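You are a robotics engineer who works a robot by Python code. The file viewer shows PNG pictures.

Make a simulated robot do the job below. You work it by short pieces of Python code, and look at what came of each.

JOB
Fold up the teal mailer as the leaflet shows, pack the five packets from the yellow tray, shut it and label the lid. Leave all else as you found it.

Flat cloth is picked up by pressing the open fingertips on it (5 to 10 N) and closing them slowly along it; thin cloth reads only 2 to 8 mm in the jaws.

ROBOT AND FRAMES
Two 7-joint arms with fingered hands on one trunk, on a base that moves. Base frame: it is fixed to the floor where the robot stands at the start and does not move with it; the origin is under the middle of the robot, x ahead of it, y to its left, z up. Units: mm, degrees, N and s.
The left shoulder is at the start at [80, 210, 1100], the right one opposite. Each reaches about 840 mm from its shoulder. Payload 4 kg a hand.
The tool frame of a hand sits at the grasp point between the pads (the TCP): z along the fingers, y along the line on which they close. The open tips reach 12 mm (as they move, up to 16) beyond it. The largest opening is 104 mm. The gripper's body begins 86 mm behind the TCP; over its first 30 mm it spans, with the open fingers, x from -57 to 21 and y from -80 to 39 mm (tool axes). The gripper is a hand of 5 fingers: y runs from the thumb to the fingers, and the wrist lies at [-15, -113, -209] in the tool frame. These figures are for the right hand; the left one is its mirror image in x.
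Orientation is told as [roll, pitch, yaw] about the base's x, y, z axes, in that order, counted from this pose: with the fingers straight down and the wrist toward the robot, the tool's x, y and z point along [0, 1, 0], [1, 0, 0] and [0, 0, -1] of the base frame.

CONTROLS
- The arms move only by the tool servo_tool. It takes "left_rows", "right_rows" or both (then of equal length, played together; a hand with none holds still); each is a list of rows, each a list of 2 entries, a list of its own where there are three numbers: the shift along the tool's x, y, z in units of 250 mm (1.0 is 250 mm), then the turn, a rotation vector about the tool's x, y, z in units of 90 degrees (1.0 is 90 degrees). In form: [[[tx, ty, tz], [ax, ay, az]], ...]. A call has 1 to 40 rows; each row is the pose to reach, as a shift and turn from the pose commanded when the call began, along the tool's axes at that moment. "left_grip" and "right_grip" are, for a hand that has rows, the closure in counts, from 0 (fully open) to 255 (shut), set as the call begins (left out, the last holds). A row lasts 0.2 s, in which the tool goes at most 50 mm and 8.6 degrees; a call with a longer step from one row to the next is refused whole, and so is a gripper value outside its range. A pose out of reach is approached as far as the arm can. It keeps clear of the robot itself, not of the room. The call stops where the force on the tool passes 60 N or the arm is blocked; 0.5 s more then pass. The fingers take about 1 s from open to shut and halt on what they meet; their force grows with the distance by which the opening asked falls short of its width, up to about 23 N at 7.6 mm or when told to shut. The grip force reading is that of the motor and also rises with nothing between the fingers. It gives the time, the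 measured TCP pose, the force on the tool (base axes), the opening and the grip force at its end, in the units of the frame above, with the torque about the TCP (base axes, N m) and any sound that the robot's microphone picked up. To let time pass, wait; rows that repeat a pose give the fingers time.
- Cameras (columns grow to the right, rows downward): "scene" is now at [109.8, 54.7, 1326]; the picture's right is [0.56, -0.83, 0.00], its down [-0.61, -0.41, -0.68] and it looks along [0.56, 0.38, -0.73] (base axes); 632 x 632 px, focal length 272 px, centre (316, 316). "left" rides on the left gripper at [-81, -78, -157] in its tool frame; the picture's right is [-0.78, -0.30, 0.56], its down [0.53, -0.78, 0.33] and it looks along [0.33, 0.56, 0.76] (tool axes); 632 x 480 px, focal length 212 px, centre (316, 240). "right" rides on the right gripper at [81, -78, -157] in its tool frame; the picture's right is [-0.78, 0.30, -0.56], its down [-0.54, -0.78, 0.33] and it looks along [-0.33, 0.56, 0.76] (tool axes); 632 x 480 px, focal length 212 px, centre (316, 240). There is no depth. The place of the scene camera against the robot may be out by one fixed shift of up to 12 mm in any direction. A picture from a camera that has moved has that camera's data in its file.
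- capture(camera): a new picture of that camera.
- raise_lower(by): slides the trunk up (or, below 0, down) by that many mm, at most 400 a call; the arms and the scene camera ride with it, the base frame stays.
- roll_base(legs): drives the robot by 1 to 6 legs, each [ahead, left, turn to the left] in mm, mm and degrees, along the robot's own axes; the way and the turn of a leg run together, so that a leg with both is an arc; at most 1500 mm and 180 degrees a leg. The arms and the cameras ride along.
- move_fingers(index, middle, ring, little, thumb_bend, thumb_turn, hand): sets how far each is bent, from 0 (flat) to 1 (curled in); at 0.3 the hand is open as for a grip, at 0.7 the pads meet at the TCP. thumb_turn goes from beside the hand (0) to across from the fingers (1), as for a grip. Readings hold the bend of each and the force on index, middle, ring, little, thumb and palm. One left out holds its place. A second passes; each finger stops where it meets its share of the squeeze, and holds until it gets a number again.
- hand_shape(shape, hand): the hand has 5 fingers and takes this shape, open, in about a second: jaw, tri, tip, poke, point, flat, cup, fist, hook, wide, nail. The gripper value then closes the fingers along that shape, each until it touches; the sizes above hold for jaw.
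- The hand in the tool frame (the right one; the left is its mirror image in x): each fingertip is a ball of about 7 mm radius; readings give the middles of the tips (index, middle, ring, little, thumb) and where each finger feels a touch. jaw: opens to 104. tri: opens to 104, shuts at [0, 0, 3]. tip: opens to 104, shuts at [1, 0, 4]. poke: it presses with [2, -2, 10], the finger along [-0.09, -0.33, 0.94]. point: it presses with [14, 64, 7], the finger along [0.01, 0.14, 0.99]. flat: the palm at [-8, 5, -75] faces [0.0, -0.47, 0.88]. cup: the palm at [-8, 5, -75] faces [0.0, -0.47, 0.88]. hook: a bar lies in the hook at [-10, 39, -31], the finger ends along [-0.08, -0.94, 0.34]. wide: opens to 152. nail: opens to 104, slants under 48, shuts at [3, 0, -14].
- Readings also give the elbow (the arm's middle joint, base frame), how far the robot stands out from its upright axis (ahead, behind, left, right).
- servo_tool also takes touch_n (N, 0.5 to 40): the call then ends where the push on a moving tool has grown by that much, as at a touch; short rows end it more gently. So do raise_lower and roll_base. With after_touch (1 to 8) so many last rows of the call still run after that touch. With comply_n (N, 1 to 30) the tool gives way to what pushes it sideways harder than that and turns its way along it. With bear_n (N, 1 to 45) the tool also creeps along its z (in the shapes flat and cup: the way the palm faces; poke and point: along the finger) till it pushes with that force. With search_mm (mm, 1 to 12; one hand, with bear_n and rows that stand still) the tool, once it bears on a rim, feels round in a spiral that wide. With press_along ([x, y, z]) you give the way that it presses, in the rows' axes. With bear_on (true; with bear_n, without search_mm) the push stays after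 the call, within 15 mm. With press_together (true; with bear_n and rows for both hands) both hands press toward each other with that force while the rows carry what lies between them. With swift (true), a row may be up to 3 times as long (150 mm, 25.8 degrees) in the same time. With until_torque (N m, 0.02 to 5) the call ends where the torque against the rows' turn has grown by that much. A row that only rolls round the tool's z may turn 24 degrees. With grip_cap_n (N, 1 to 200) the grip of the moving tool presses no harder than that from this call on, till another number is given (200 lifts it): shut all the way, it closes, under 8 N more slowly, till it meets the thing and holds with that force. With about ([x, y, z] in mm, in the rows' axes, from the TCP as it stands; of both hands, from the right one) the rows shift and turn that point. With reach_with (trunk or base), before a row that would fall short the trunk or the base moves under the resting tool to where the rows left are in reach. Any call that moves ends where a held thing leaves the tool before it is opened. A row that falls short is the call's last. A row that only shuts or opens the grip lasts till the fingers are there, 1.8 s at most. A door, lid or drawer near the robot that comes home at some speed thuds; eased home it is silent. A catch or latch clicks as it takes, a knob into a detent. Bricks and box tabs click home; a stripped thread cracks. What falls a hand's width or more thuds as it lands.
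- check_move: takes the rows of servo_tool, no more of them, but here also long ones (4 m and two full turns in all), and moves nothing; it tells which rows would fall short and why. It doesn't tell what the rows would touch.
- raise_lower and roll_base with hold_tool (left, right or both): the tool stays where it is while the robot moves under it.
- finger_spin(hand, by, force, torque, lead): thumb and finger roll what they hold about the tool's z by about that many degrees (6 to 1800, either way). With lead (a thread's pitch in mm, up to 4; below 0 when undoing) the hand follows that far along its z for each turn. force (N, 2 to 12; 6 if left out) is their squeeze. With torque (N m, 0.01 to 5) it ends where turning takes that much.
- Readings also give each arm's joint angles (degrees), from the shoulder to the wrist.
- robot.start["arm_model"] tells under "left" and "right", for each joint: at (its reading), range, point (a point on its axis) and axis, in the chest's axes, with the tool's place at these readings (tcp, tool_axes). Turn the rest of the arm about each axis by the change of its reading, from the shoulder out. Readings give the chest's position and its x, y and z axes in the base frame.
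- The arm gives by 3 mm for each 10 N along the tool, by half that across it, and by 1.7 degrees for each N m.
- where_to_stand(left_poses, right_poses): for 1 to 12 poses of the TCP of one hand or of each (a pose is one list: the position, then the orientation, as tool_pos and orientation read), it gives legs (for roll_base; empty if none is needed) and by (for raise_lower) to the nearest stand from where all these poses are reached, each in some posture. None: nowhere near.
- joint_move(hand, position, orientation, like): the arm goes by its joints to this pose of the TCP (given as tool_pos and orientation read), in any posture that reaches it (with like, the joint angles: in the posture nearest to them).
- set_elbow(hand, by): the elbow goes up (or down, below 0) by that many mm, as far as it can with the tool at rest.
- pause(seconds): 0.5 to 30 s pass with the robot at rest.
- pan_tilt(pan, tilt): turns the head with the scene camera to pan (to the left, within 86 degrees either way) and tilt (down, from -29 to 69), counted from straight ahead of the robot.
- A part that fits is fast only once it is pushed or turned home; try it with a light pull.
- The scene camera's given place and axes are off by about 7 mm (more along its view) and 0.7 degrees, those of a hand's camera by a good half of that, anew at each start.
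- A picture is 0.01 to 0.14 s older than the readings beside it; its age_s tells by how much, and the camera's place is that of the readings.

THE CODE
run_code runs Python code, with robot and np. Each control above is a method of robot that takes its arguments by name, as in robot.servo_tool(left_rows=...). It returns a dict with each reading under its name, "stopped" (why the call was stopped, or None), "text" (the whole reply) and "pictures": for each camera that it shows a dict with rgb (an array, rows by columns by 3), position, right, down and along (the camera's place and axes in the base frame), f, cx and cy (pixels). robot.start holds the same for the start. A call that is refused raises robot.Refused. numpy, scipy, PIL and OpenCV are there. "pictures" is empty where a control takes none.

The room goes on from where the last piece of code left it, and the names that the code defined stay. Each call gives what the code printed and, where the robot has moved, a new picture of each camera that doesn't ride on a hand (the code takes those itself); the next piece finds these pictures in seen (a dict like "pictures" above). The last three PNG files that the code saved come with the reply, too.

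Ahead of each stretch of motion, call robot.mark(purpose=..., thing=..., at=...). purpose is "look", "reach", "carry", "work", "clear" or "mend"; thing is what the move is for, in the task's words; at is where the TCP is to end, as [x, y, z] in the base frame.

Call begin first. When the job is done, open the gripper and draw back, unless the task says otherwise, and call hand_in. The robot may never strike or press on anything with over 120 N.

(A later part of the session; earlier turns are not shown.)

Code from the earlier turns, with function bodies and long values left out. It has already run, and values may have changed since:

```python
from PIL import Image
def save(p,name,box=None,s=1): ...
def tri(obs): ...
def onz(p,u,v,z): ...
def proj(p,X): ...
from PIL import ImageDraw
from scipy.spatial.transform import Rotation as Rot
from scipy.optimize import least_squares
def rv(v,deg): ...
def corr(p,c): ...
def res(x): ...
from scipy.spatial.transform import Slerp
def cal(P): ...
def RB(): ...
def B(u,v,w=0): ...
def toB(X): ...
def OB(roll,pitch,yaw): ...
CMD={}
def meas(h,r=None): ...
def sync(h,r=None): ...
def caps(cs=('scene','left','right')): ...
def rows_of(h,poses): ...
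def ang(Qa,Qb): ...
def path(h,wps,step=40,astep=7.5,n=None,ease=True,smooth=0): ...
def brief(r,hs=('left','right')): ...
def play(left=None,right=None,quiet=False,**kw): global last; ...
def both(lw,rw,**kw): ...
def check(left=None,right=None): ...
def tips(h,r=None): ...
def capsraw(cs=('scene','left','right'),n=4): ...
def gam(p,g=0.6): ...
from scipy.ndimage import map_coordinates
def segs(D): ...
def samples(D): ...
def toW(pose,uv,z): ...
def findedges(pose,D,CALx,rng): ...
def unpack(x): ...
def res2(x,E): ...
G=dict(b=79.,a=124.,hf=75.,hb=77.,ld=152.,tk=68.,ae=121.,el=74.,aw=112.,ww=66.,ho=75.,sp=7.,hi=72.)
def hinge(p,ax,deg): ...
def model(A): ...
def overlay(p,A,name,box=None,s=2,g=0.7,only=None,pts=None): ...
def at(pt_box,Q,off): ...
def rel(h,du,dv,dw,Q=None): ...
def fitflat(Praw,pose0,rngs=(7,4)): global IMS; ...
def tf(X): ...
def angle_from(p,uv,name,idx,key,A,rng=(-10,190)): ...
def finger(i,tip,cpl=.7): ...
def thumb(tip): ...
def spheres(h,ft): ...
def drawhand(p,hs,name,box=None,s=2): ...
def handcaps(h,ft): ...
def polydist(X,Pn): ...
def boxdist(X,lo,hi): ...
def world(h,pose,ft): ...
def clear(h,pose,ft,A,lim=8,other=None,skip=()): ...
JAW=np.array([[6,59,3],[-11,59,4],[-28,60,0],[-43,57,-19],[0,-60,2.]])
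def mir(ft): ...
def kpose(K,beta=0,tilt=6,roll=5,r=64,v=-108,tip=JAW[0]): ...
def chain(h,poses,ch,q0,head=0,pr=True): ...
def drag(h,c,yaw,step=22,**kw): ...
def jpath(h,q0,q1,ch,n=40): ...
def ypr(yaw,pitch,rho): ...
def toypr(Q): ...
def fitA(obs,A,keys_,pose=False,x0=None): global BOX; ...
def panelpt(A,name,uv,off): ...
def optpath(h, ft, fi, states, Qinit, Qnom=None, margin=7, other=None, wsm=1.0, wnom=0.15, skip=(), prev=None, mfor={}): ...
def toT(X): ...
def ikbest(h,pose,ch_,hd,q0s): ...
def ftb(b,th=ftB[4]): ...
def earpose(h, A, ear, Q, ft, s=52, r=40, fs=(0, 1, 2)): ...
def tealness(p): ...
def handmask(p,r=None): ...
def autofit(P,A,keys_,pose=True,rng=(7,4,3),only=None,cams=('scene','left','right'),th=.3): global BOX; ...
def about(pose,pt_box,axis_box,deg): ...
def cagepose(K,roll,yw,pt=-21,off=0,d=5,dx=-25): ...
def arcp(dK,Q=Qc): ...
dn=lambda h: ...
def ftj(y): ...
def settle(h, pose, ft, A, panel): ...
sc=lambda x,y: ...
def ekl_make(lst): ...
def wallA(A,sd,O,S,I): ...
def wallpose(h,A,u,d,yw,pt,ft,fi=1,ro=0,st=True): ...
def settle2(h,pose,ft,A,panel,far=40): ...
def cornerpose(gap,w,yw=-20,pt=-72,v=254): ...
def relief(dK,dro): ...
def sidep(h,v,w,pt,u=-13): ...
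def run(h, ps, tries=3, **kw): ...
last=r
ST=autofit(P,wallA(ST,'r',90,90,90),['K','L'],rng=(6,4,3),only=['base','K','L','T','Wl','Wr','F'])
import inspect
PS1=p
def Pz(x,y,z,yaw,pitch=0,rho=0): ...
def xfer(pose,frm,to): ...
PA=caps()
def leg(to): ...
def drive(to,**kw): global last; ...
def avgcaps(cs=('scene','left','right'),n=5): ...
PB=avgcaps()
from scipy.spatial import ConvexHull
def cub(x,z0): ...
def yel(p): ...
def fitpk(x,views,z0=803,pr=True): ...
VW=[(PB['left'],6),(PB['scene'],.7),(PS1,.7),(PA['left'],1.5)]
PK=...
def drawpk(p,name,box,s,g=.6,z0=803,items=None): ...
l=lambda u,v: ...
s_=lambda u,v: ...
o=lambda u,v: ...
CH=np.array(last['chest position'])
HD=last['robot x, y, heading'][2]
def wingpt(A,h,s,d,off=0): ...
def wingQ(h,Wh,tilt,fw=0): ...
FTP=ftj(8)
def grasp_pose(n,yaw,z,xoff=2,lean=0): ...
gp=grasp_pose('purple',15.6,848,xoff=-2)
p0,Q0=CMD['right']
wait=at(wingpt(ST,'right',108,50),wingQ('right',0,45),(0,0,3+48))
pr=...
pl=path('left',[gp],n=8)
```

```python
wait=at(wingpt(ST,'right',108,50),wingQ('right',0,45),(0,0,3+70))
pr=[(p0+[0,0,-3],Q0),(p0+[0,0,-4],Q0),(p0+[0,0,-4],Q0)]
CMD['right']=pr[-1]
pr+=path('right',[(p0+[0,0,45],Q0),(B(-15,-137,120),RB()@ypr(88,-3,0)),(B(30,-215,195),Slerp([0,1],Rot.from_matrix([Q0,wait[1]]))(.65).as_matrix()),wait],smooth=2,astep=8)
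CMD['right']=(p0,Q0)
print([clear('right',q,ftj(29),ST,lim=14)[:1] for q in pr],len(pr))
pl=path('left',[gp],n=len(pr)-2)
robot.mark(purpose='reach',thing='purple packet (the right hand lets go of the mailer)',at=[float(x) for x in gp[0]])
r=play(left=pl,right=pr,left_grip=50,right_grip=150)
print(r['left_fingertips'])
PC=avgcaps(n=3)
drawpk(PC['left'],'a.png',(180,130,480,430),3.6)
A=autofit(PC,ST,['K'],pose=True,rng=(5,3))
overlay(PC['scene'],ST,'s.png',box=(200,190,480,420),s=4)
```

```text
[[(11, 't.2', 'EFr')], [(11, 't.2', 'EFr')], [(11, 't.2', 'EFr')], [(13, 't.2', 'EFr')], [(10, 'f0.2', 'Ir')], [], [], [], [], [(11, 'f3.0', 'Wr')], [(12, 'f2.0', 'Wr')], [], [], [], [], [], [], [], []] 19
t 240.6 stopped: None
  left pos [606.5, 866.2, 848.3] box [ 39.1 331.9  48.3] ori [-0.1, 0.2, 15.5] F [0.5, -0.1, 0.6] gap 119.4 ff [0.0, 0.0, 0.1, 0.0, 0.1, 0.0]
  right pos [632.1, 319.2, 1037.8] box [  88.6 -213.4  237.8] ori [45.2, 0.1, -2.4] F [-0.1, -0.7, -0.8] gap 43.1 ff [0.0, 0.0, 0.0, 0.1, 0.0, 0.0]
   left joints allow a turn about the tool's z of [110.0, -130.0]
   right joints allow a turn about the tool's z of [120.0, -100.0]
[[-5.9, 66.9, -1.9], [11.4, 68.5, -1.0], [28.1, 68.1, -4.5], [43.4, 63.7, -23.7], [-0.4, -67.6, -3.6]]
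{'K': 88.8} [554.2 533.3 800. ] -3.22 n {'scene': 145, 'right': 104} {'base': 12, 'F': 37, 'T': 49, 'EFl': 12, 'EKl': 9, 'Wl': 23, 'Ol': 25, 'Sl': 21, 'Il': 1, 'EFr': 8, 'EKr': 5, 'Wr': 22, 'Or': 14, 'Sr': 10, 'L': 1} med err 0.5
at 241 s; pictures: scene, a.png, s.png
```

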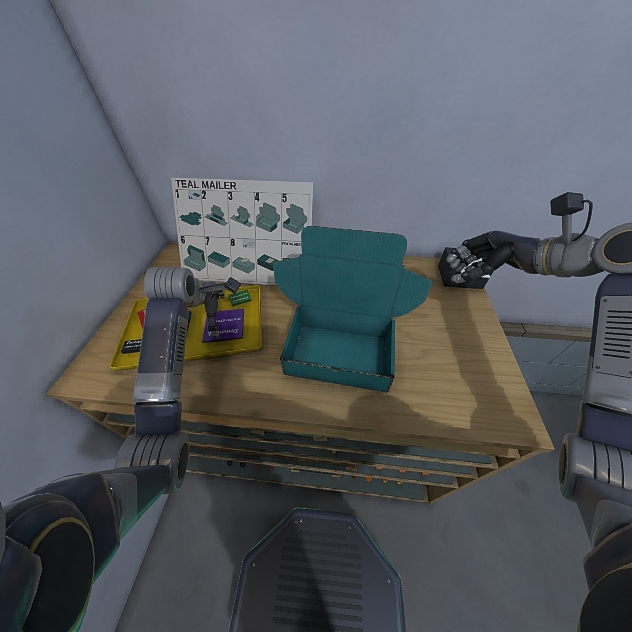

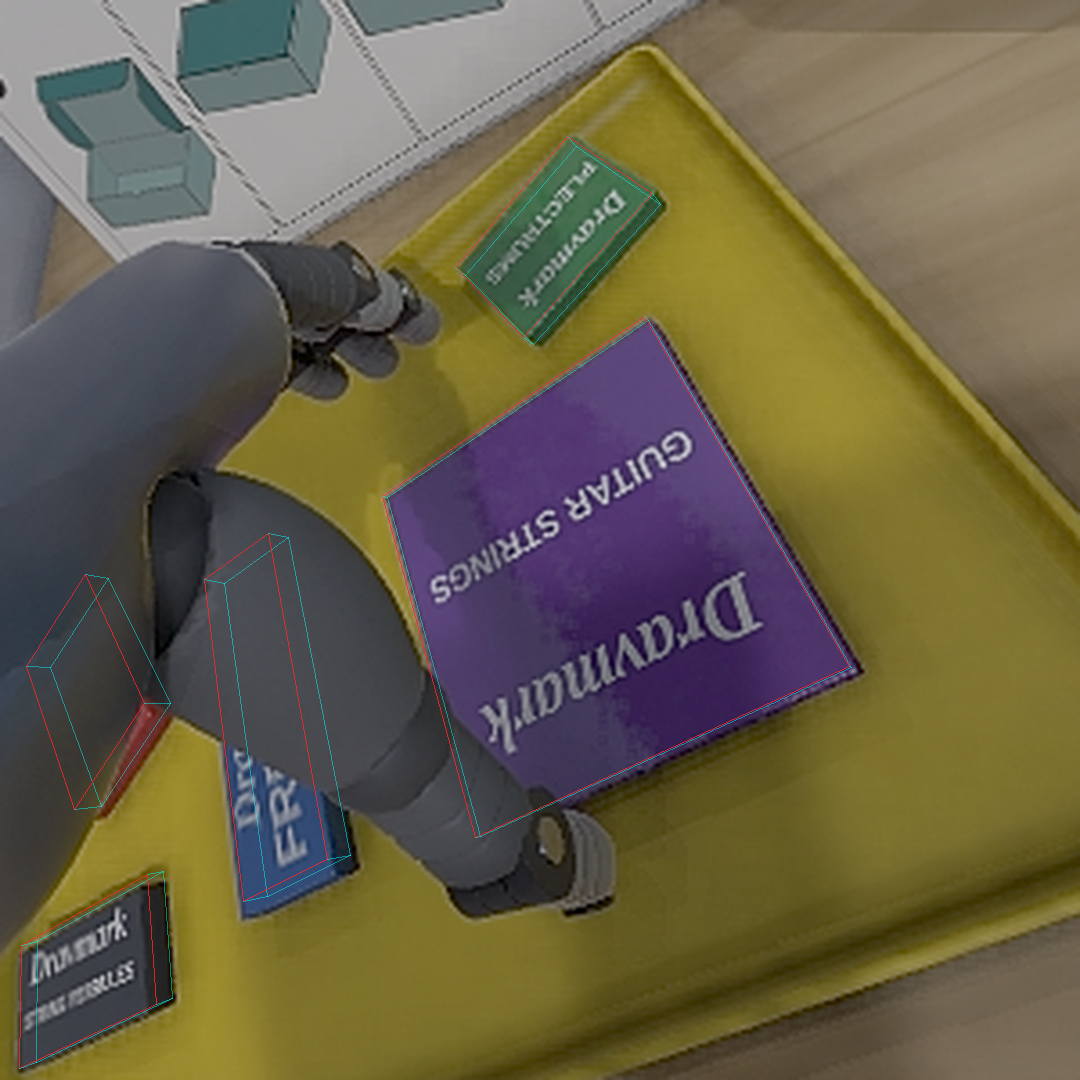

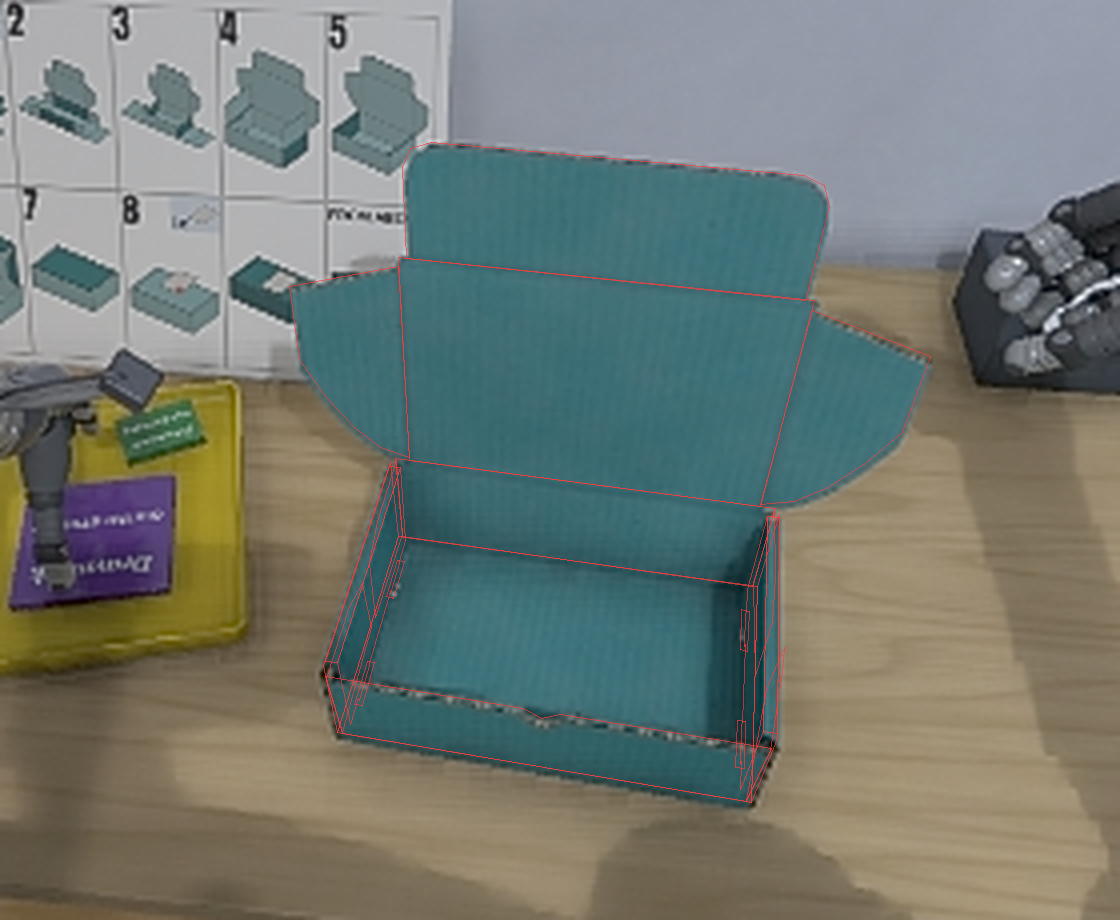

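```python
def colmask(p,n):
    a=np.asarray(p['rgb'],float)+1;r_,g_,b_=a[...,0],a[...,1],a[...,2]
    return {'purple':(b_>1.35*g_)&(r_>1.1*g_),'blue':(b_>1.5*r_)&(g_>1.1*r_),'red':(r_>1.7*g_),'green':(g_>1.3*r_)&(g_>1.15*b_),'black':np.ones(r_.shape,bool)}[n]
src=inspect.getsource(fitpk).replace("def fitpk(x,views,z0=803,pr=True):","def fitpk(x,views,z0=803,pr=True,n=None,Hfix=None):\n    from scipy.ndimage import binary_dilation\n    CM=[binary_dilation(colmask(p,n),iterations=1) for p,_ in views]")
src=src.replace("                    lv=","                    if not CM[vi][int(pp[0,1]),int(pp[0,0])]: continue\n                    lv=").replace(".02*(v[:6]-x0)]",".02*(v[:6]-x0),3*(v[5]-(Hfix or v[5]))]")
exec(src)
HH={'purple':5.5,'blue':11.5,'red':13,'black':9,'green':8.5}
PK['blue'][:2]=(582,979.5);PK['blue'][3]=112
VW=[(PC['left'],6),(PB['left'],1.5),(PC['scene'],.5),(PB['scene'],.5),(PS1,.5)]
for n in PK: print(n,end=' ');PK[n]=fitpk(PK[n],VW,n=n,Hfix=HH[n])
drawpk(PC['left'],'a.png',(180,130,480,430),3.6)
drawhand(PC['left'],['left'],'b.png',box=(180,130,480,430),s=3.6)
```

```text
purple [605.8 860.9  15.5 104.7 105.7   5.5] n [95 71 48 52 41] sh [[-0.0, 0.0], [-1.1, -0.2], [0.0, -0.7], [0.1, -0.7], [-0.6, -1.0]] err 0.09
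blue [581.  979.2  16.  108.4  34.7  11.5] n [33 22  2 22 27] sh [[-0.0, 0.0], [-0.1, -0.9], [0.8, 0.1], [0.6, -0.8], [-0.1, -1.1]] err 0.06
red [ 598.9 1078.1   41.7   75.6   47.9   13. ] n [13  0 10  0 20] sh [[0.0, 0.0], [-0.0, -0.0], [-0.1, -0.7], [-0.0, 0.0], [-0.3, -0.9]] err 0.08
black [ 506.  1063.2  106.2   72.8   35.4    9. ] n [62 38 18  4 22] sh [[0.0, 0.0], [-0.6, -0.7], [1.2, -0.8], [-1.3, -0.3], [-0.0, -1.0]] err 0.11
green [712.8 849.6 121.6  59.5  44.1   8.5] n [61 43 19 22 16] sh [[0.0, 0.0], [-1.1, -0.3], [-0.1, -0.5], [0.0, -0.5], [-0.3, -0.8]] err 0.1
at 241 s; pictures: a.png, b.png
```

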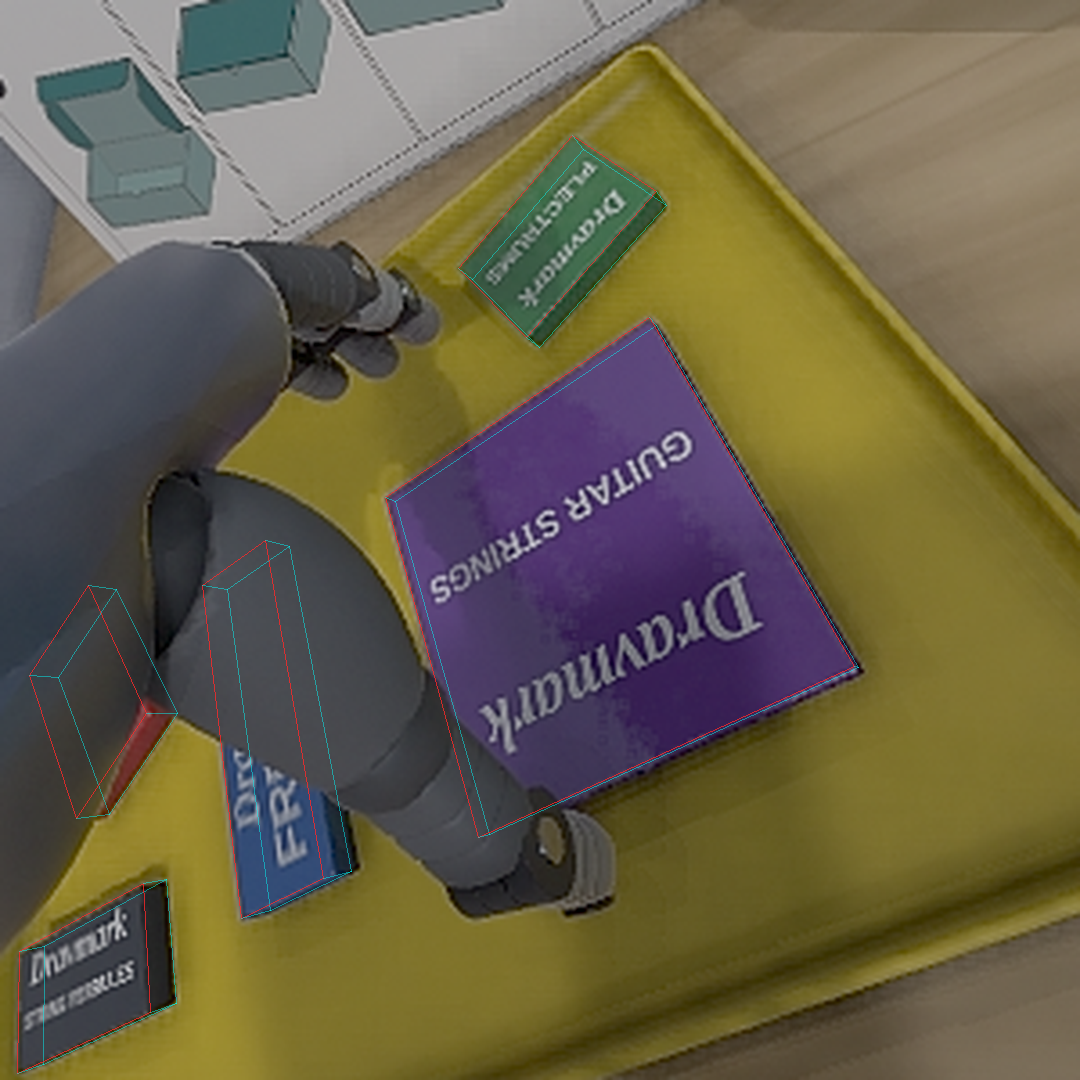

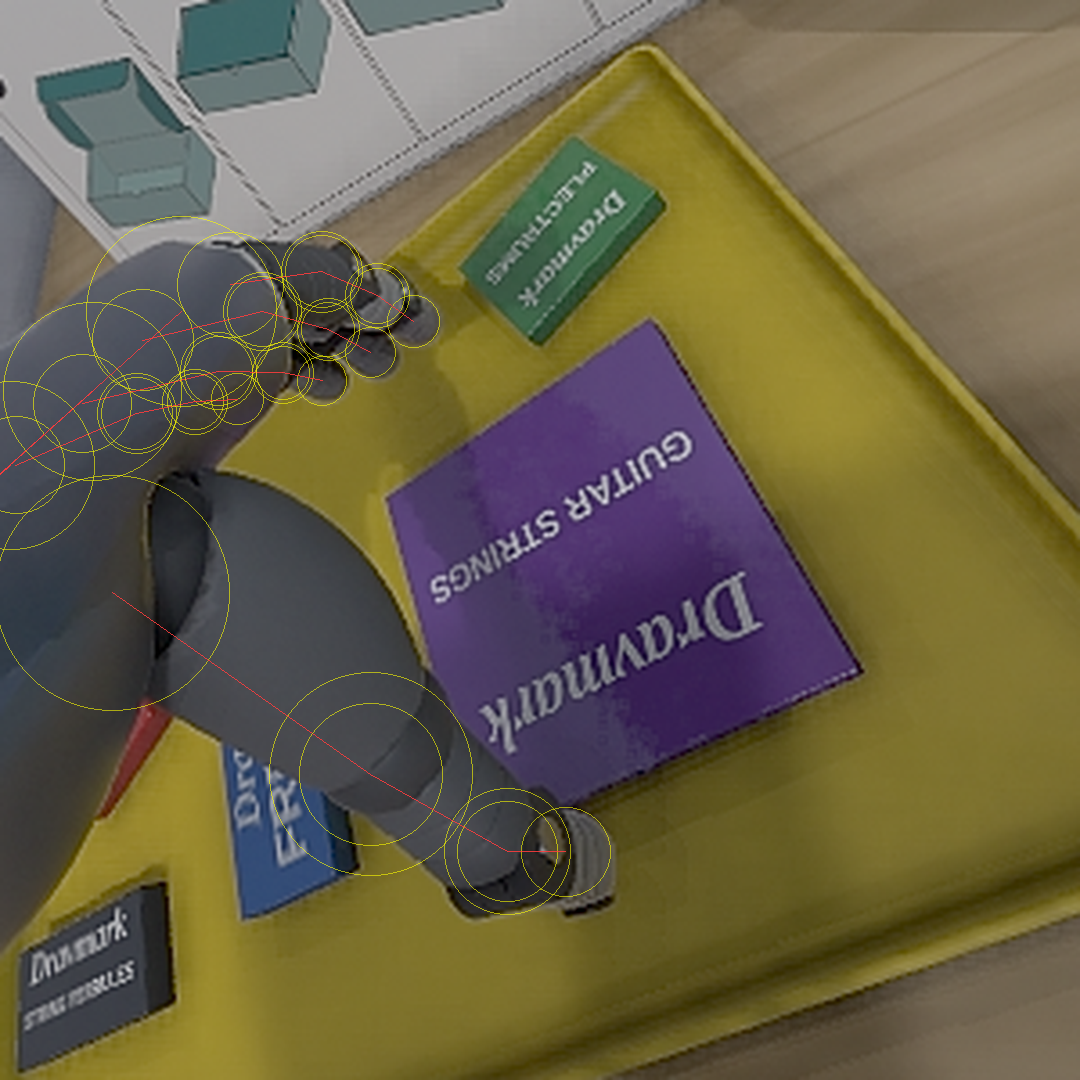

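```python
def gpose(n,yaw,z,xoff=2,pitch=-.8,lean=0,yoff=0):
    x=PK[n];Q=ypr(yaw,pitch,0)@rv([0,1,0],lean)
    return (np.array([x[0],x[1],z])-Q@np.array([xoff,yoff,0]),Q)
g=lambda z:gpose('purple',15.5,z,xoff=-1)
robot.mark(purpose='reach',thing='purple packet',at=[float(x) for x in g(812)[0]])
r=play(left=[g(835),g(820),g(814),g(811),g(808),g(805)],touch_n=2)
print(tips('left'))
```

```text
t 243.2 stopped: stopped in row 6 (left hand): the force on the tool changed by as much as was asked; the commanded pose now lies on the row's line, as far along as the tool got
  left pos [605.0, 862.1, 809.9] box [ 32.2 331.1   9.9] ori [0.0, -0.7, 15.7] F [-0.2, 1.2, 1.2] gap 120.0 ff [0.0, 0.6, 0.1, 0.1, 0.1, 0.0]
  right pos [631.8, 319.3, 1037.5] box [  89.5 -209.3  237.5] ori [45.3, 0.1, -2.3] F [-0.7, 0.4, -0.2] gap 43.1 ff [0.0, 0.0, 0.1, 0.0, 0.1, 0.0]
   left_touch [None, [8.6, 72.0, 6.1], None, None, None]
   left joints allow a turn about the tool's z of [110.0, -120.0]
   stopped in row 6 (left hand) the force on the tool changed by as much as was asked; the commanded pose now lies on the row's line, as far along as the tool got
[[671.  874.5 812.6]
 [667.8 891.6 811.7]
 [662.9 907.6 815.2]
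 [654.3 921.  834.4]
 [538.5 844.1 812.1]]
at 243 s; pictures: scene
```

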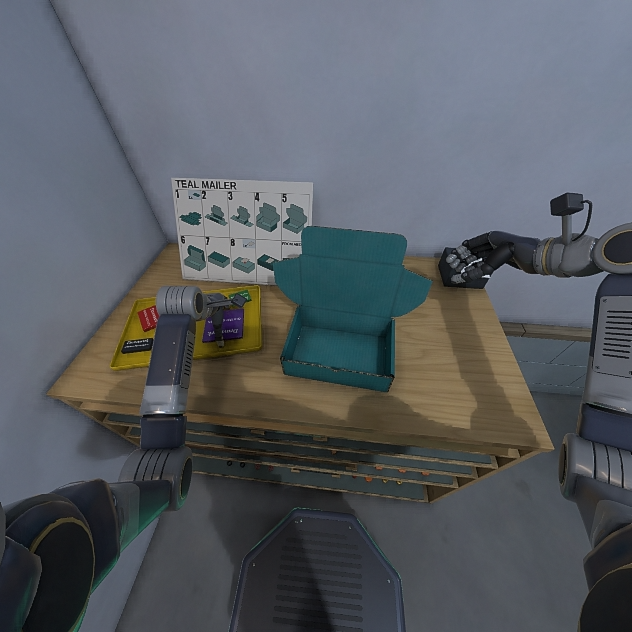

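```python
robot.mark(purpose='reach',thing='purple packet',at=[float(x) for x in g(813)[0]])
r=play(left=[g(812),g(813),g(813),g(813)],left_grip=140,grip_cap_n=8,bear_n=3)
print(r['left_fingertips'],tips('left'),r['left_grasp_force'])
```

```text
t 244.5 stopped: None
  left pos [605.3, 862.8, 814.7] box [ 32.5 331.8  14.7] ori [0.1, -1.4, 15.1] F [-2.1, 0.4, 4.6] gap 92.4 ff [4.2, 6.7, 1.1, 0.1, 7.3, 0.1]
  right pos [632.1, 319.3, 1037.2] box [  89.8 -209.3  237.2] ori [45.3, 0.1, -2.3] F [0.1, 0.4, 0.2] gap 43.1 ff [0.0, 0.0, 0.0, 0.0, 0.0, 0.1]
   left_mean force [0.42, 0.04, 4.05]
   left_touch [[-5.5, 49.3, 3.2], [9.7, 53.9, 8.8], [27.8, 49.0, 3.7], None, [0.2, -54.6, 0.0]]
   right_mean force [0.17, -0.22, 0.15]
   left joints allow a turn about the tool's z of [110.0, -130.0]
[[-6.4, 53.9, 4.2], [10.8, 53.5, 2.2], [26.8, 53.4, -0.1], [42.6, 48.1, -15.2], [-0.3, -60.6, 0.6]] [[659.1 870.7 811.8]
 [654.2 887.2 813.8]
 [649.9 902.6 816.2]
 [640.3 916.3 831.1]
 [546.9 846.7 812.6]] 8.0
at 244 s; pictures: scene
```

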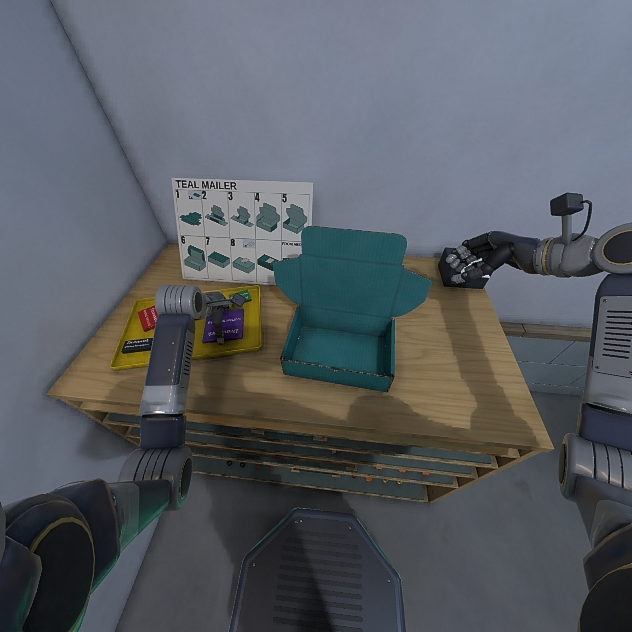

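```python
def held_clear(pose,off,dims,A):
    L,W,H=dims;g_=np.array([[a*L/2,b*W/2,0] for a in np.linspace(-1,1,7) for b in np.linspace(-1,1,7)])+off
    X=toB(pose[0]+g_@pose[1].T)
    return sorted((round(float(polydist(X,Pn).min()-H/2)),n) for n,Pn in model(A).items() if not n.startswith('slot') and n!='base')[:1]
def carry(place,via_u=-12,zc=118,lift=(8,16)):
    sync('left');p0,Q0=CMD['left'];ps=[(p0+[0,0,d],Q0) for d in lift];CMD['left']=ps[-1]
    sl=Slerp([0,1],Rot.from_matrix([Q0,place[1]]));pb=toB(place[0]);b0=toB(p0)
    w=[(B(b0[0]-8,b0[1]-8,70),sl(.04).as_matrix()),(B(via_u,max(200,min(b0[1]-90,240)),zc+5),sl(.45 if b0[1]<400 else .62).as_matrix()),(B(pb[0]*.6+via_u*.4,pb[1]+35,zc),sl(.93).as_matrix()),(B(pb[0],pb[1],zc-30),place[1]),place]
    ps+=path('left',w,smooth=1,astep=8,step=42);CMD['left']=(p0,Q0);return ps
OFF=np.array([-1,-2.7,4]);Qp=RB()@ypr(-90,-.8,0)
pp=lambda w:at((7,22,w),Qp,OFF)
ps=carry(pp(22))
for q in ps: print(toB(q[0]).round(),toypr(RB().T@q[1]).round(),clear('left',q,last['left_fingertips'],ST,lim=14)[:2],held_clear(q,OFF,(105,105,8),ST))
print(clear('left',pp(6),mir(JAW)*[1,1.1,1],ST,lim=14))
check(left=ps)
```

```text
[ 32. 332.  23.] [18. -1.  0.] [(12, 't.2', 'table'), (13, 'f0.2', 'table')] [(135, 'Ol')]
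[ 32. 332.  31.] [18. -1.  0.] [] [(135, 'Ol')]
[ 28. 326.  52.] [16. -1.  0.] [] [(130, 'Ol')]
[ 21. 316.  71.] [10. -1.  0.] [] [(115, 'Wl')]
[ 15. 302.  84.] [ 2. -1.  0.] [] [(93, 'Wl')]
[  8. 287.  93.] [-5. -1.  0.] [] [(74, 'Wl')]
[  2. 272. 103.] [-13.  -1.   0.] [] [(64, 'Wl')]
[ -4. 257. 112.] [-21.  -1.   0.] [] [(64, 'Wl')]
[ -9. 240. 119.] [-29.  -1.   0.] [] [(55, 'Ol')]
[-10. 217. 122.] [-37.  -1.   0.] [] [(42, 'Ol')]
[ -9. 189. 122.] [-44.  -1.   0.] [] [(29, 'Wl')]
[ -7. 162. 121.] [-52.  -1.   0.] [] [(15, 'Wl')]
[ -5. 134. 120.] [-60.  -1.   0.] [] [(15, 'L')]
[ -3. 106. 119.] [-68.  -1.   0.] [] [(16, 'L')]
[ -1.  78. 118.] [-76.  -1.   0.] [] [(18, 'L')]
[  2.  49. 109.] [-83.  -1.   0.] [] [(20, 'L')]
[ 6. 27. 84.] [-90.  -1.  -0.] [] [(19, 'K')]
[ 8. 19. 52.] [-90.  -1.  -0.] [] [(16, 'K')]
[ 8. 19. 26.] [-90.  -1.  -0.] [(13, 'f0.2', 'base'), (13, 'wrist', 'Wl')] [(15, 'K')]
[(-3, 't.2', 'base'), (-2, 'f1.2', 'base'), (-1, 'f0.2', 'base'), (-1, 't.2', 'table'), (0, 'f1.2', 'table'), (1, 'f0.2', 'table'), (2, 'f2.2', 'base'), (4, 'f2.2', 'table'), (10, 'wrist', 'Wl'), (13, 'f0.1', 'base'), (13, 'f1.1', 'base')]
every row is in reach
left fingertips at the last pose, as now bent (base frame): [[555.0, 498.0, 821.0], [572.0, 497.0, 821.0], [588.0, 496.0, 824.0], [605.0, 502.0, 839.0], [567.0, 612.0, 822.0]]
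at 244 s; pictures: scene
```

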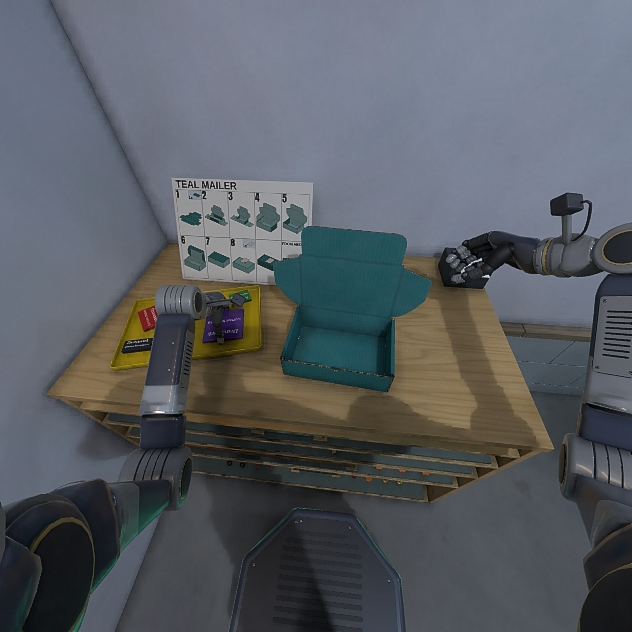

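```python
Qp=RB()@ypr(-88,-.8,0)
pp=lambda w:at((3,22,w),Qp,OFF)
ps=carry(pp(17),via_u=-16)
robot.mark(purpose='carry',thing='purple packet',at=[float(x) for x in pp(6)[0]])
r=play(left=ps)
print(r['left_fingertips'])
P=caps(('left',));save(gam(P['left'],.6),'l.png',s=2)
```

```text
t 249.4 stopped: None
  left pos [560.5, 552.3, 817.9] box [ 5.2 19.3 17.9] ori [-0.7, -0.8, -91.1] F [-0.2, 0.4, 0.4] gap 99.8 ff [4.6, 2.5, 0.9, 0.0, 7.5, 0.0]
  right pos [632.6, 318.9, 1036.9] box [  90.3 -209.7  236.9] ori [45.3, 0.1, -2.3] F [0.9, 0.1, 0.3] gap 43.1 ff [0.1, 0.0, 0.0, 0.1, 0.1, 0.0]
   left_touch [[-6.0, 48.7, 2.5], [10.9, 48.5, 4.3], [27.6, 48.8, 4.8], None, [0.3, -55.3, 0.7]]
   left joints allow a turn about the tool's z of [60.0, -210.0]
[[-6.4, 53.9, 4.2], [11.2, 54.0, 3.3], [27.4, 53.1, -0.3], [42.6, 48.1, -15.2], [-0.3, -60.6, 0.6]]
at 249 s; pictures: scene, l.png
```

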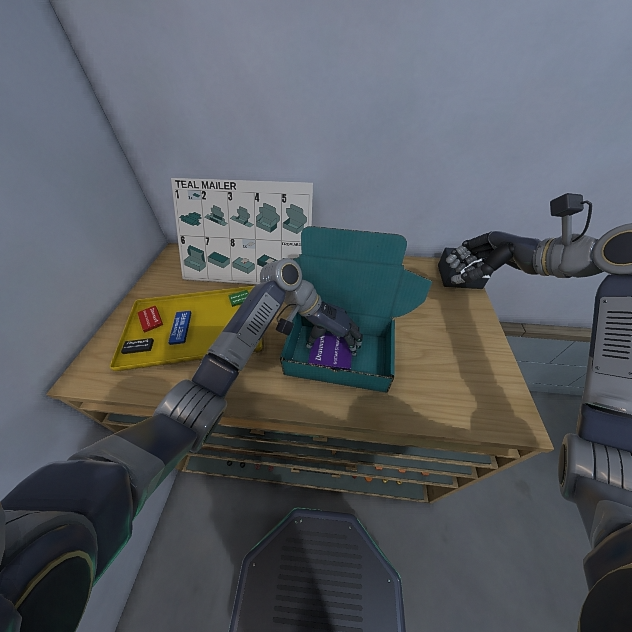

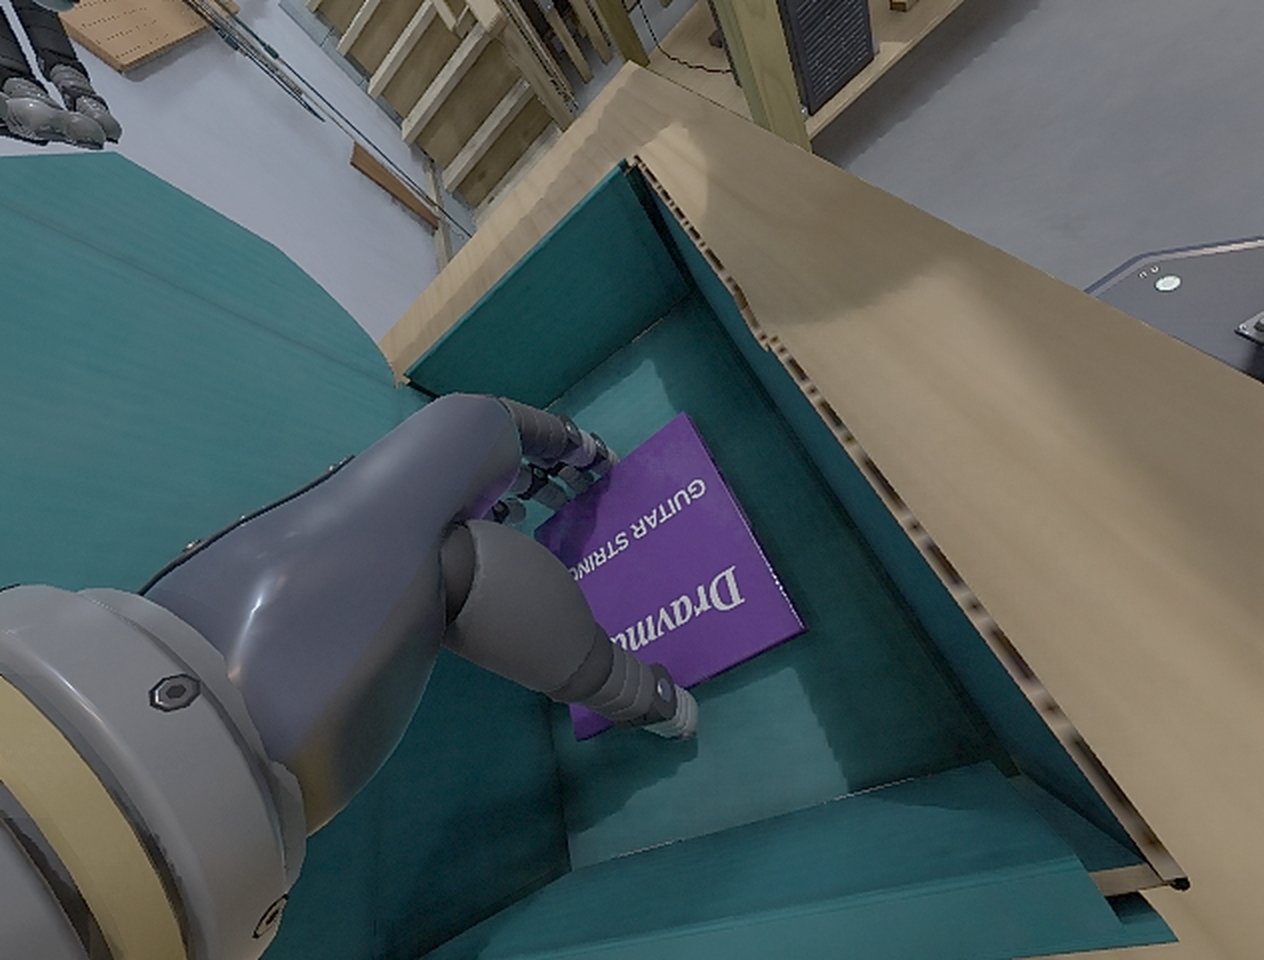

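```python
PD=avgcaps(('scene',),n=4)
def setdown(dz=10):
    p0,Q0=CMD['left'];return play(left=[(p0-[0,0,d],Q0) for d in np.arange(3,dz+.1,3)],touch_n=2)
def back(target,zc=112,via_u=-16,stay=2):
    p0,Q0=CMD['left'];ps=[(p0+[0,0,.5*(i+1)],Q0) for i in range(stay)];CMD['left']=ps[-1]
    sl=Slerp([0,1],Rot.from_matrix([Q0,target[1]]));pb=toB(target[0]);b0=toB(p0)
    w=[(B(b0[0],b0[1],zc-30),Q0),(B(b0[0]*.6+via_u*.4,b0[1]+35,zc),sl(.07).as_matrix()),(B(via_u,max(215,min(pb[1]-90,250)),zc+5),sl(.55 if pb[1]<400 else .45).as_matrix()),(B(pb[0]-8,pb[1]-15,pb[2]+35),sl(.96).as_matrix()),target]
    ps+=path('left',w,smooth=1,astep=8,step=45);CMD['left']=(p0,Q0);return ps
robot.mark(purpose='carry',thing='purple packet',at=[float(x) for x in pp(6)[0]])
r=setdown(9)
g=lambda z:gpose('blue',16,z,xoff=2)
ps=back(g(836))
FTW=np.array([[-5.9,66.9,-1.9],[11.4,68.5,-1.],[28.1,68.1,-4.5],[43.4,63.7,-23.7],[-.4,-67.6,-3.6]])
cl=[clear('left',q,FTW,ST,lim=9,skip=('base','table'))[:1] for q in ps];print(cl)
if all(not c or c[0][0]>3 for c in cl):
    robot.mark(purpose='reach',thing='blue packet',at=[float(x) for x in g(812)[0]])
    r=play(left=ps,left_grip=50)
    PC2=avgcaps(n=3)
    VW=[(PC2['left'],6),(PC['left'],1.5),(PD['scene'],.5),(PB['scene'],.5),(PS1,.5)]
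    for n in ('blue','red','black'): print(n,end=' ');PK[n]=fitpk(PK[n],VW,n=n,Hfix=HH[n])
    drawpk(PC2['left'],'a.png',(150,130,480,430),3.3)
```

```text
t 250.7 stopped: stopped in row 3 (left hand): the force on the tool changed by as much as was asked; the commanded pose now lies on the row's line, as far along as the tool got
  left pos [559.1, 551.2, 814.5] box [ 3.9 18.1 14.5] ori [-0.6, -0.9, -91.1] F [0.0, -0.9, 0.1] gap 99.7 ff [5.1, 1.8, 1.3, 0.0, 7.5, 0.1]
  right pos [632.6, 319.0, 1036.9] box [  90.3 -209.6  236.9] ori [45.3, 0.1, -2.3] F [0.1, 0.2, -0.1] gap 43.1 ff [0.0, 0.0, 0.0, 0.0, 0.0, 0.0]
   left_touch [[-6.5, 49.1, 2.9], [11.5, 48.8, 3.2], [27.5, 48.8, 3.8], None, [-1.4, -54.9, 0.8]]
   left joints allow a turn about the tool's z of [60.0, -210.0]
   stopped in row 3 (left hand) the force on the tool changed by as much as was asked; the commanded pose now lies on the row's line, as far along as the tool got
[[], [], [], [], [], [], [], [], [], [], [], [], [], [], [], [], [], [], []]
t 255.7 stopped: None
  left pos [583.6, 981.0, 832.4] box [  4.2 448.6  32.4] ori [-0.1, -0.9, 15.9] F [0.1, 0.5, 0.1] gap 123.4 ff [0.1, 0.1, 0.0, 0.0, 0.1, 0.0]
  right pos [632.4, 319.7, 1037.2] box [  90.1 -208.9  237.2] ori [45.1, 0.2, -2.3] F [-0.2, 0.6, 0.0] gap 43.1 ff [0.1, 0.1, 0.0, 0.0, 0.1, 0.1]
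   left joints allow a turn about the tool's z of [90.0, -130.0]
blue [581.8 978.3  15.8 107.5  35.3  11.5] n [56 33 34 22 27] sh [[0.0, -0.0], [-0.3, 1.2], [-0.2, -0.7], [0.0, -0.6], [-0.4, -1.0]] err 0.09
red [ 600.5 1077.9   41.2   77.3   48.7   13. ] n [14 13 23  0 18] sh [[0.0, -0.0], [0.1, 0.0], [-0.4, -0.1], [-0.0, 0.0], [-0.7, -0.5]] err 0.09
black [ 506.3 1061.   106.2   72.6   35.3    9. ] n [65 62 29  4 22] sh [[0.0, -0.0], [-1.0, 0.2], [0.0, -0.7], [-2.1, -0.3], [-0.6, -1.1]] err 0.11
at 256 s; pictures: scene, a.png
```

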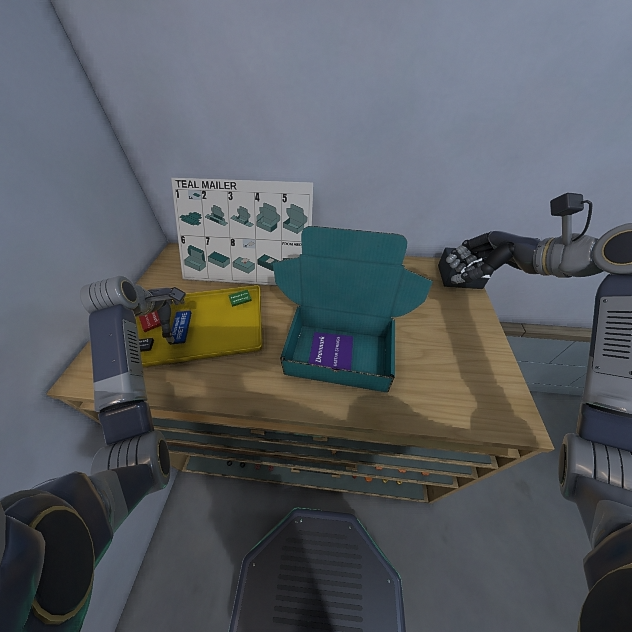

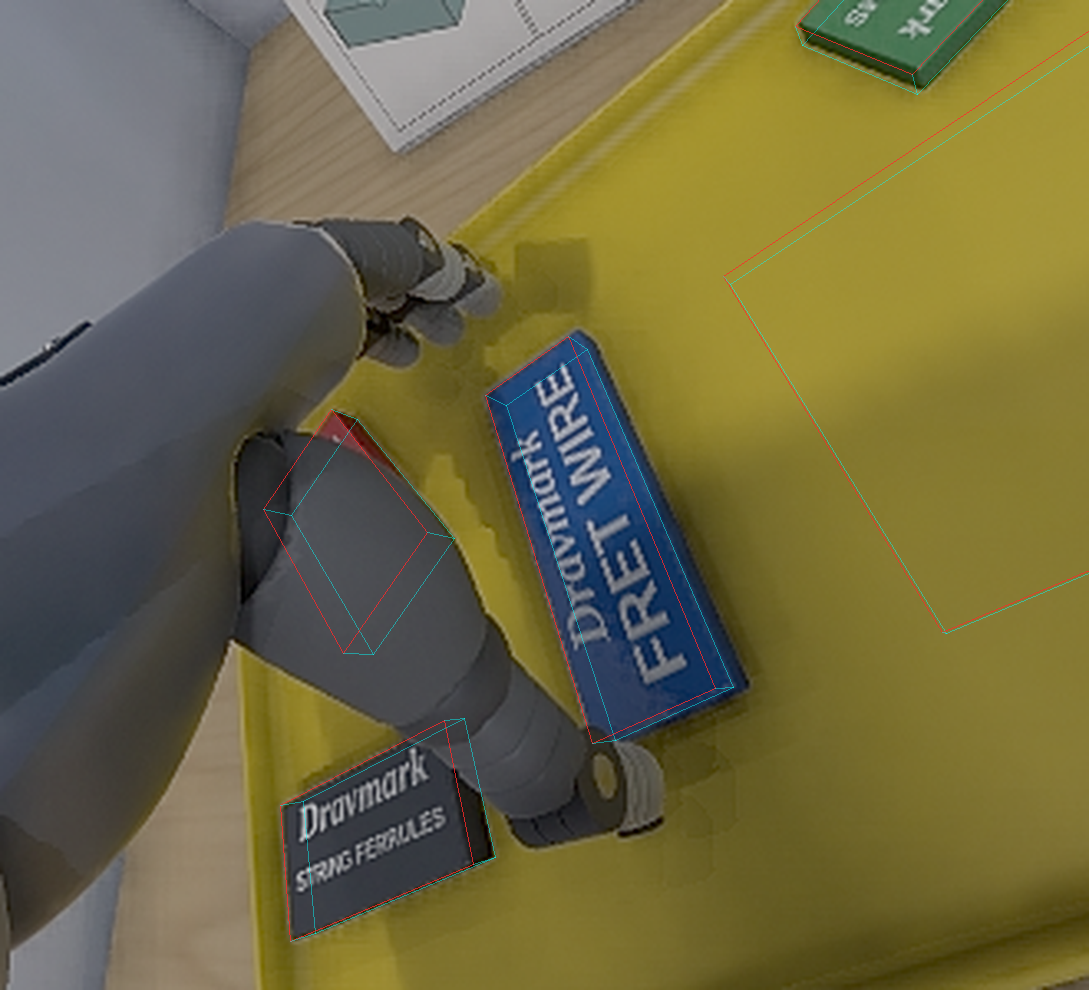

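```python
PK['blue'][:2]=(581.7,977.2)
def pick(n,yaw,xoff,ztouch,rise,grip,pitch=-.8,lean=0,cap=8):
    sync('left');g=lambda z:gpose(n,yaw,z,xoff=xoff,pitch=pitch,lean=lean)
    robot.mark(purpose='reach',thing=n+' packet',at=[float(x) for x in g(ztouch+rise)[0]])
    r=play(left=[g(ztouch+d) for d in(13,5,2,-1,-4)],touch_n=2)
    z=r['left_tool_pos'][2];print('touch z',z)
    if abs(z-ztouch)>3.5: return None
    sync('left');p0,Q0=CMD['left']
    r=play(left=[(p0+[0,0,d],Q0) for d in(rise*.7,rise,rise,rise)],left_grip=grip,grip_cap_n=cap,bear_n=3)
    print(r['left_fingertips'],r['left_grasp_force']);return r
r=pick('blue',15.8,2,810,3,140)
```

```text
t 258.1 stopped: None
  left pos [582.0, 972.0, 809.9] box [  3.1 439.5   9.9] ori [-0.1, -0.9, 16.0] F [0.9, 0.0, 2.5] gap 123.1 ff [0.1, 1.4, 0.1, 0.1, 0.5, 0.0]
  right pos [632.5, 319.6, 1037.1] box [  90.2 -209.   237.1] ori [45.1, 0.2, -2.3] F [-0.4, -0.5, 0.1] gap 43.1 ff [0.0, 0.0, 0.0, 0.1, 0.1, 0.1]
   left_touch [None, [8.9, 70.1, 6.3], None, None, [-0.6, -70.0, 4.4]]
   left joints allow a turn about the tool's z of [90.0, -130.0]
touch z 809.9
t 259.4 stopped: None
  left pos [581.5, 971.7, 813.6] box [  2.6 439.2  13.6] ori [0.0, -1.3, 15.9] F [0.1, -0.1, 4.6] gap 106.5 ff [5.8, 4.3, 2.8, 0.1, 10.3, 0.1]
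  right pos [632.6, 319.5, 1037.0] box [  90.3 -209.1  237. ] ori [45.2, 0.2, -2.3] F [-0.7, -0.9, -0.3] gap 43.1 ff [0.0, 0.0, 0.0, 0.0, 0.0, 0.0]
   left_mean force [-0.48, -0.21, 4.28]
   left_touch [[-5.9, 53.3, -0.8], [10.2, 58.0, 5.9], [24.5, 54.4, 0.2], None, [-0.2, -56.5, -2.6]]
   right_mean force [0.18, -0.26, 0.21]
   left joints allow a turn about the tool's z of [90.0, -130.0]
[[-5.8, 60.5, 1.8], [10.9, 60.1, 3.0], [27.7, 58.7, 0.4], [43.1, 53.7, -16.7], [0.4, -62.6, 0.9]] 7.8
at 259 s; pictures: scene
```

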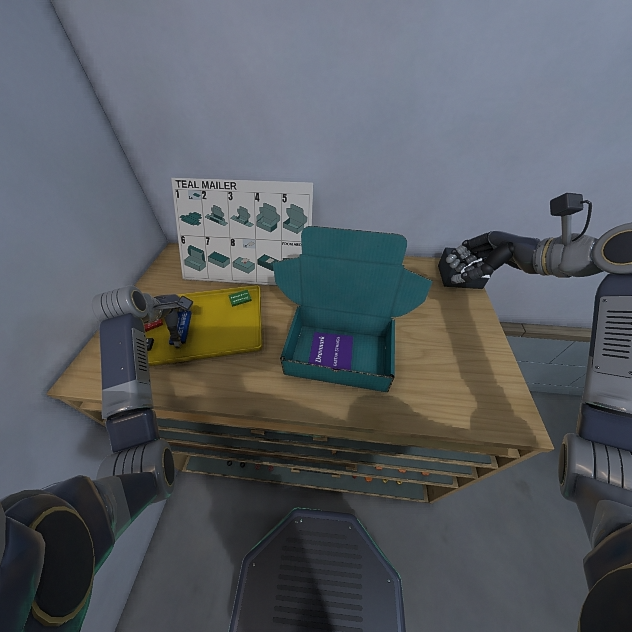

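```python
p=PD['scene'];P=avgcaps(('scene',),n=3);p=P['scene']
m=colmask(p,'purple');m[:, :300]=0;m[:325]=0;m[380:]=0
ys,xs=np.where(m);X=toB(np.array([onz(p,u+.5,v+.5,810) for u,v in zip(xs,ys)]));print(X.min(0),X.max(0))
OFF=np.array([5,-1.5,3]);Qp=RB()@ypr(-88,-1,0)
pp=lambda w:at((-27,21,w),Qp,OFF)
ps=carry(pp(25),via_u=-20)
print([clear('left',q,last['left_fingertips'],ST,lim=12,skip=('table',))[:1] for q in ps],min(held_clear(q,OFF,(36,108,12),ST) for q in ps))
robot.mark(purpose='carry',thing='blue packet',at=[float(x) for x in pp(17)[0]])
r=play(left=ps)
if r['stopped'] is None and r['left_finger forces'][4]>3:
    r=setdown(15)
P=caps(('left',));save(gam(P['left'],.6),'l.png',box=(150,60,600,480),s=2.4)
```

```text
[-51.9 -30.5  10. ] [54.3 73.8 10. ]
[[], [], [], [], [], [], [], [], [], [], [], [], [], [], [], [], [], [], []] [(23, 'Il')]
t 263.7 stopped: None
  left pos [523.4, 552.7, 827.3] box [-31.9  17.6  27.3] ori [-0.5, -1.3, -91.3] F [0.2, 0.4, 0.0] gap 101.9 ff [7.2, 2.0, 2.8, 0.0, 11.6, 0.0]
  right pos [632.6, 319.0, 1037.0] box [  90.3 -209.6  237. ] ori [45.2, 0.2, -2.3] F [-0.6, -0.9, 0.6] gap 43.1 ff [0.0, 0.1, 0.0, 0.0, 0.1, 0.0]
   left_touch [[-5.2, 53.2, 3.2], [11.0, 53.0, 3.0], [25.0, 52.3, -0.4], None, [0.4, -56.9, -1.2]]
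   left joints allow a turn about the tool's z of [110.0, -250.0]
t 264.8 stopped: stopped in row 3 (left hand): the force on the tool changed by as much as was asked; the commanded pose now lies on the row's line, as far along as the tool got
  left pos [524.2, 553.8, 823.6] box [-31.1  18.8  23.6] ori [-0.4, -1.4, -91.1] F [1.0, 0.0, 0.1] gap 101.9 ff [7.0, 2.1, 3.2, 0.0, 11.4, 0.1]
  right pos [632.6, 319.0, 1036.9] box [  90.3 -209.6  236.9] ori [45.2, 0.2, -2.3] F [0.7, 0.8, -0.2] gap 43.1 ff [0.0, 0.1, 0.1, 0.0, 0.0, 0.1]
   left_touch [[-6.2, 53.7, 1.9], [11.3, 52.6, 2.9], [24.9, 52.7, 0.4], None, [-0.4, -57.1, -1.3]]
   left joints allow a turn about the tool's z of [110.0, -250.0]
   stopped in row 3 (left hand) the force on the tool changed by as much as was asked; the commanded pose now lies on the row's line, as far along as the tool got
at 265 s; pictures: scene, l.png
```

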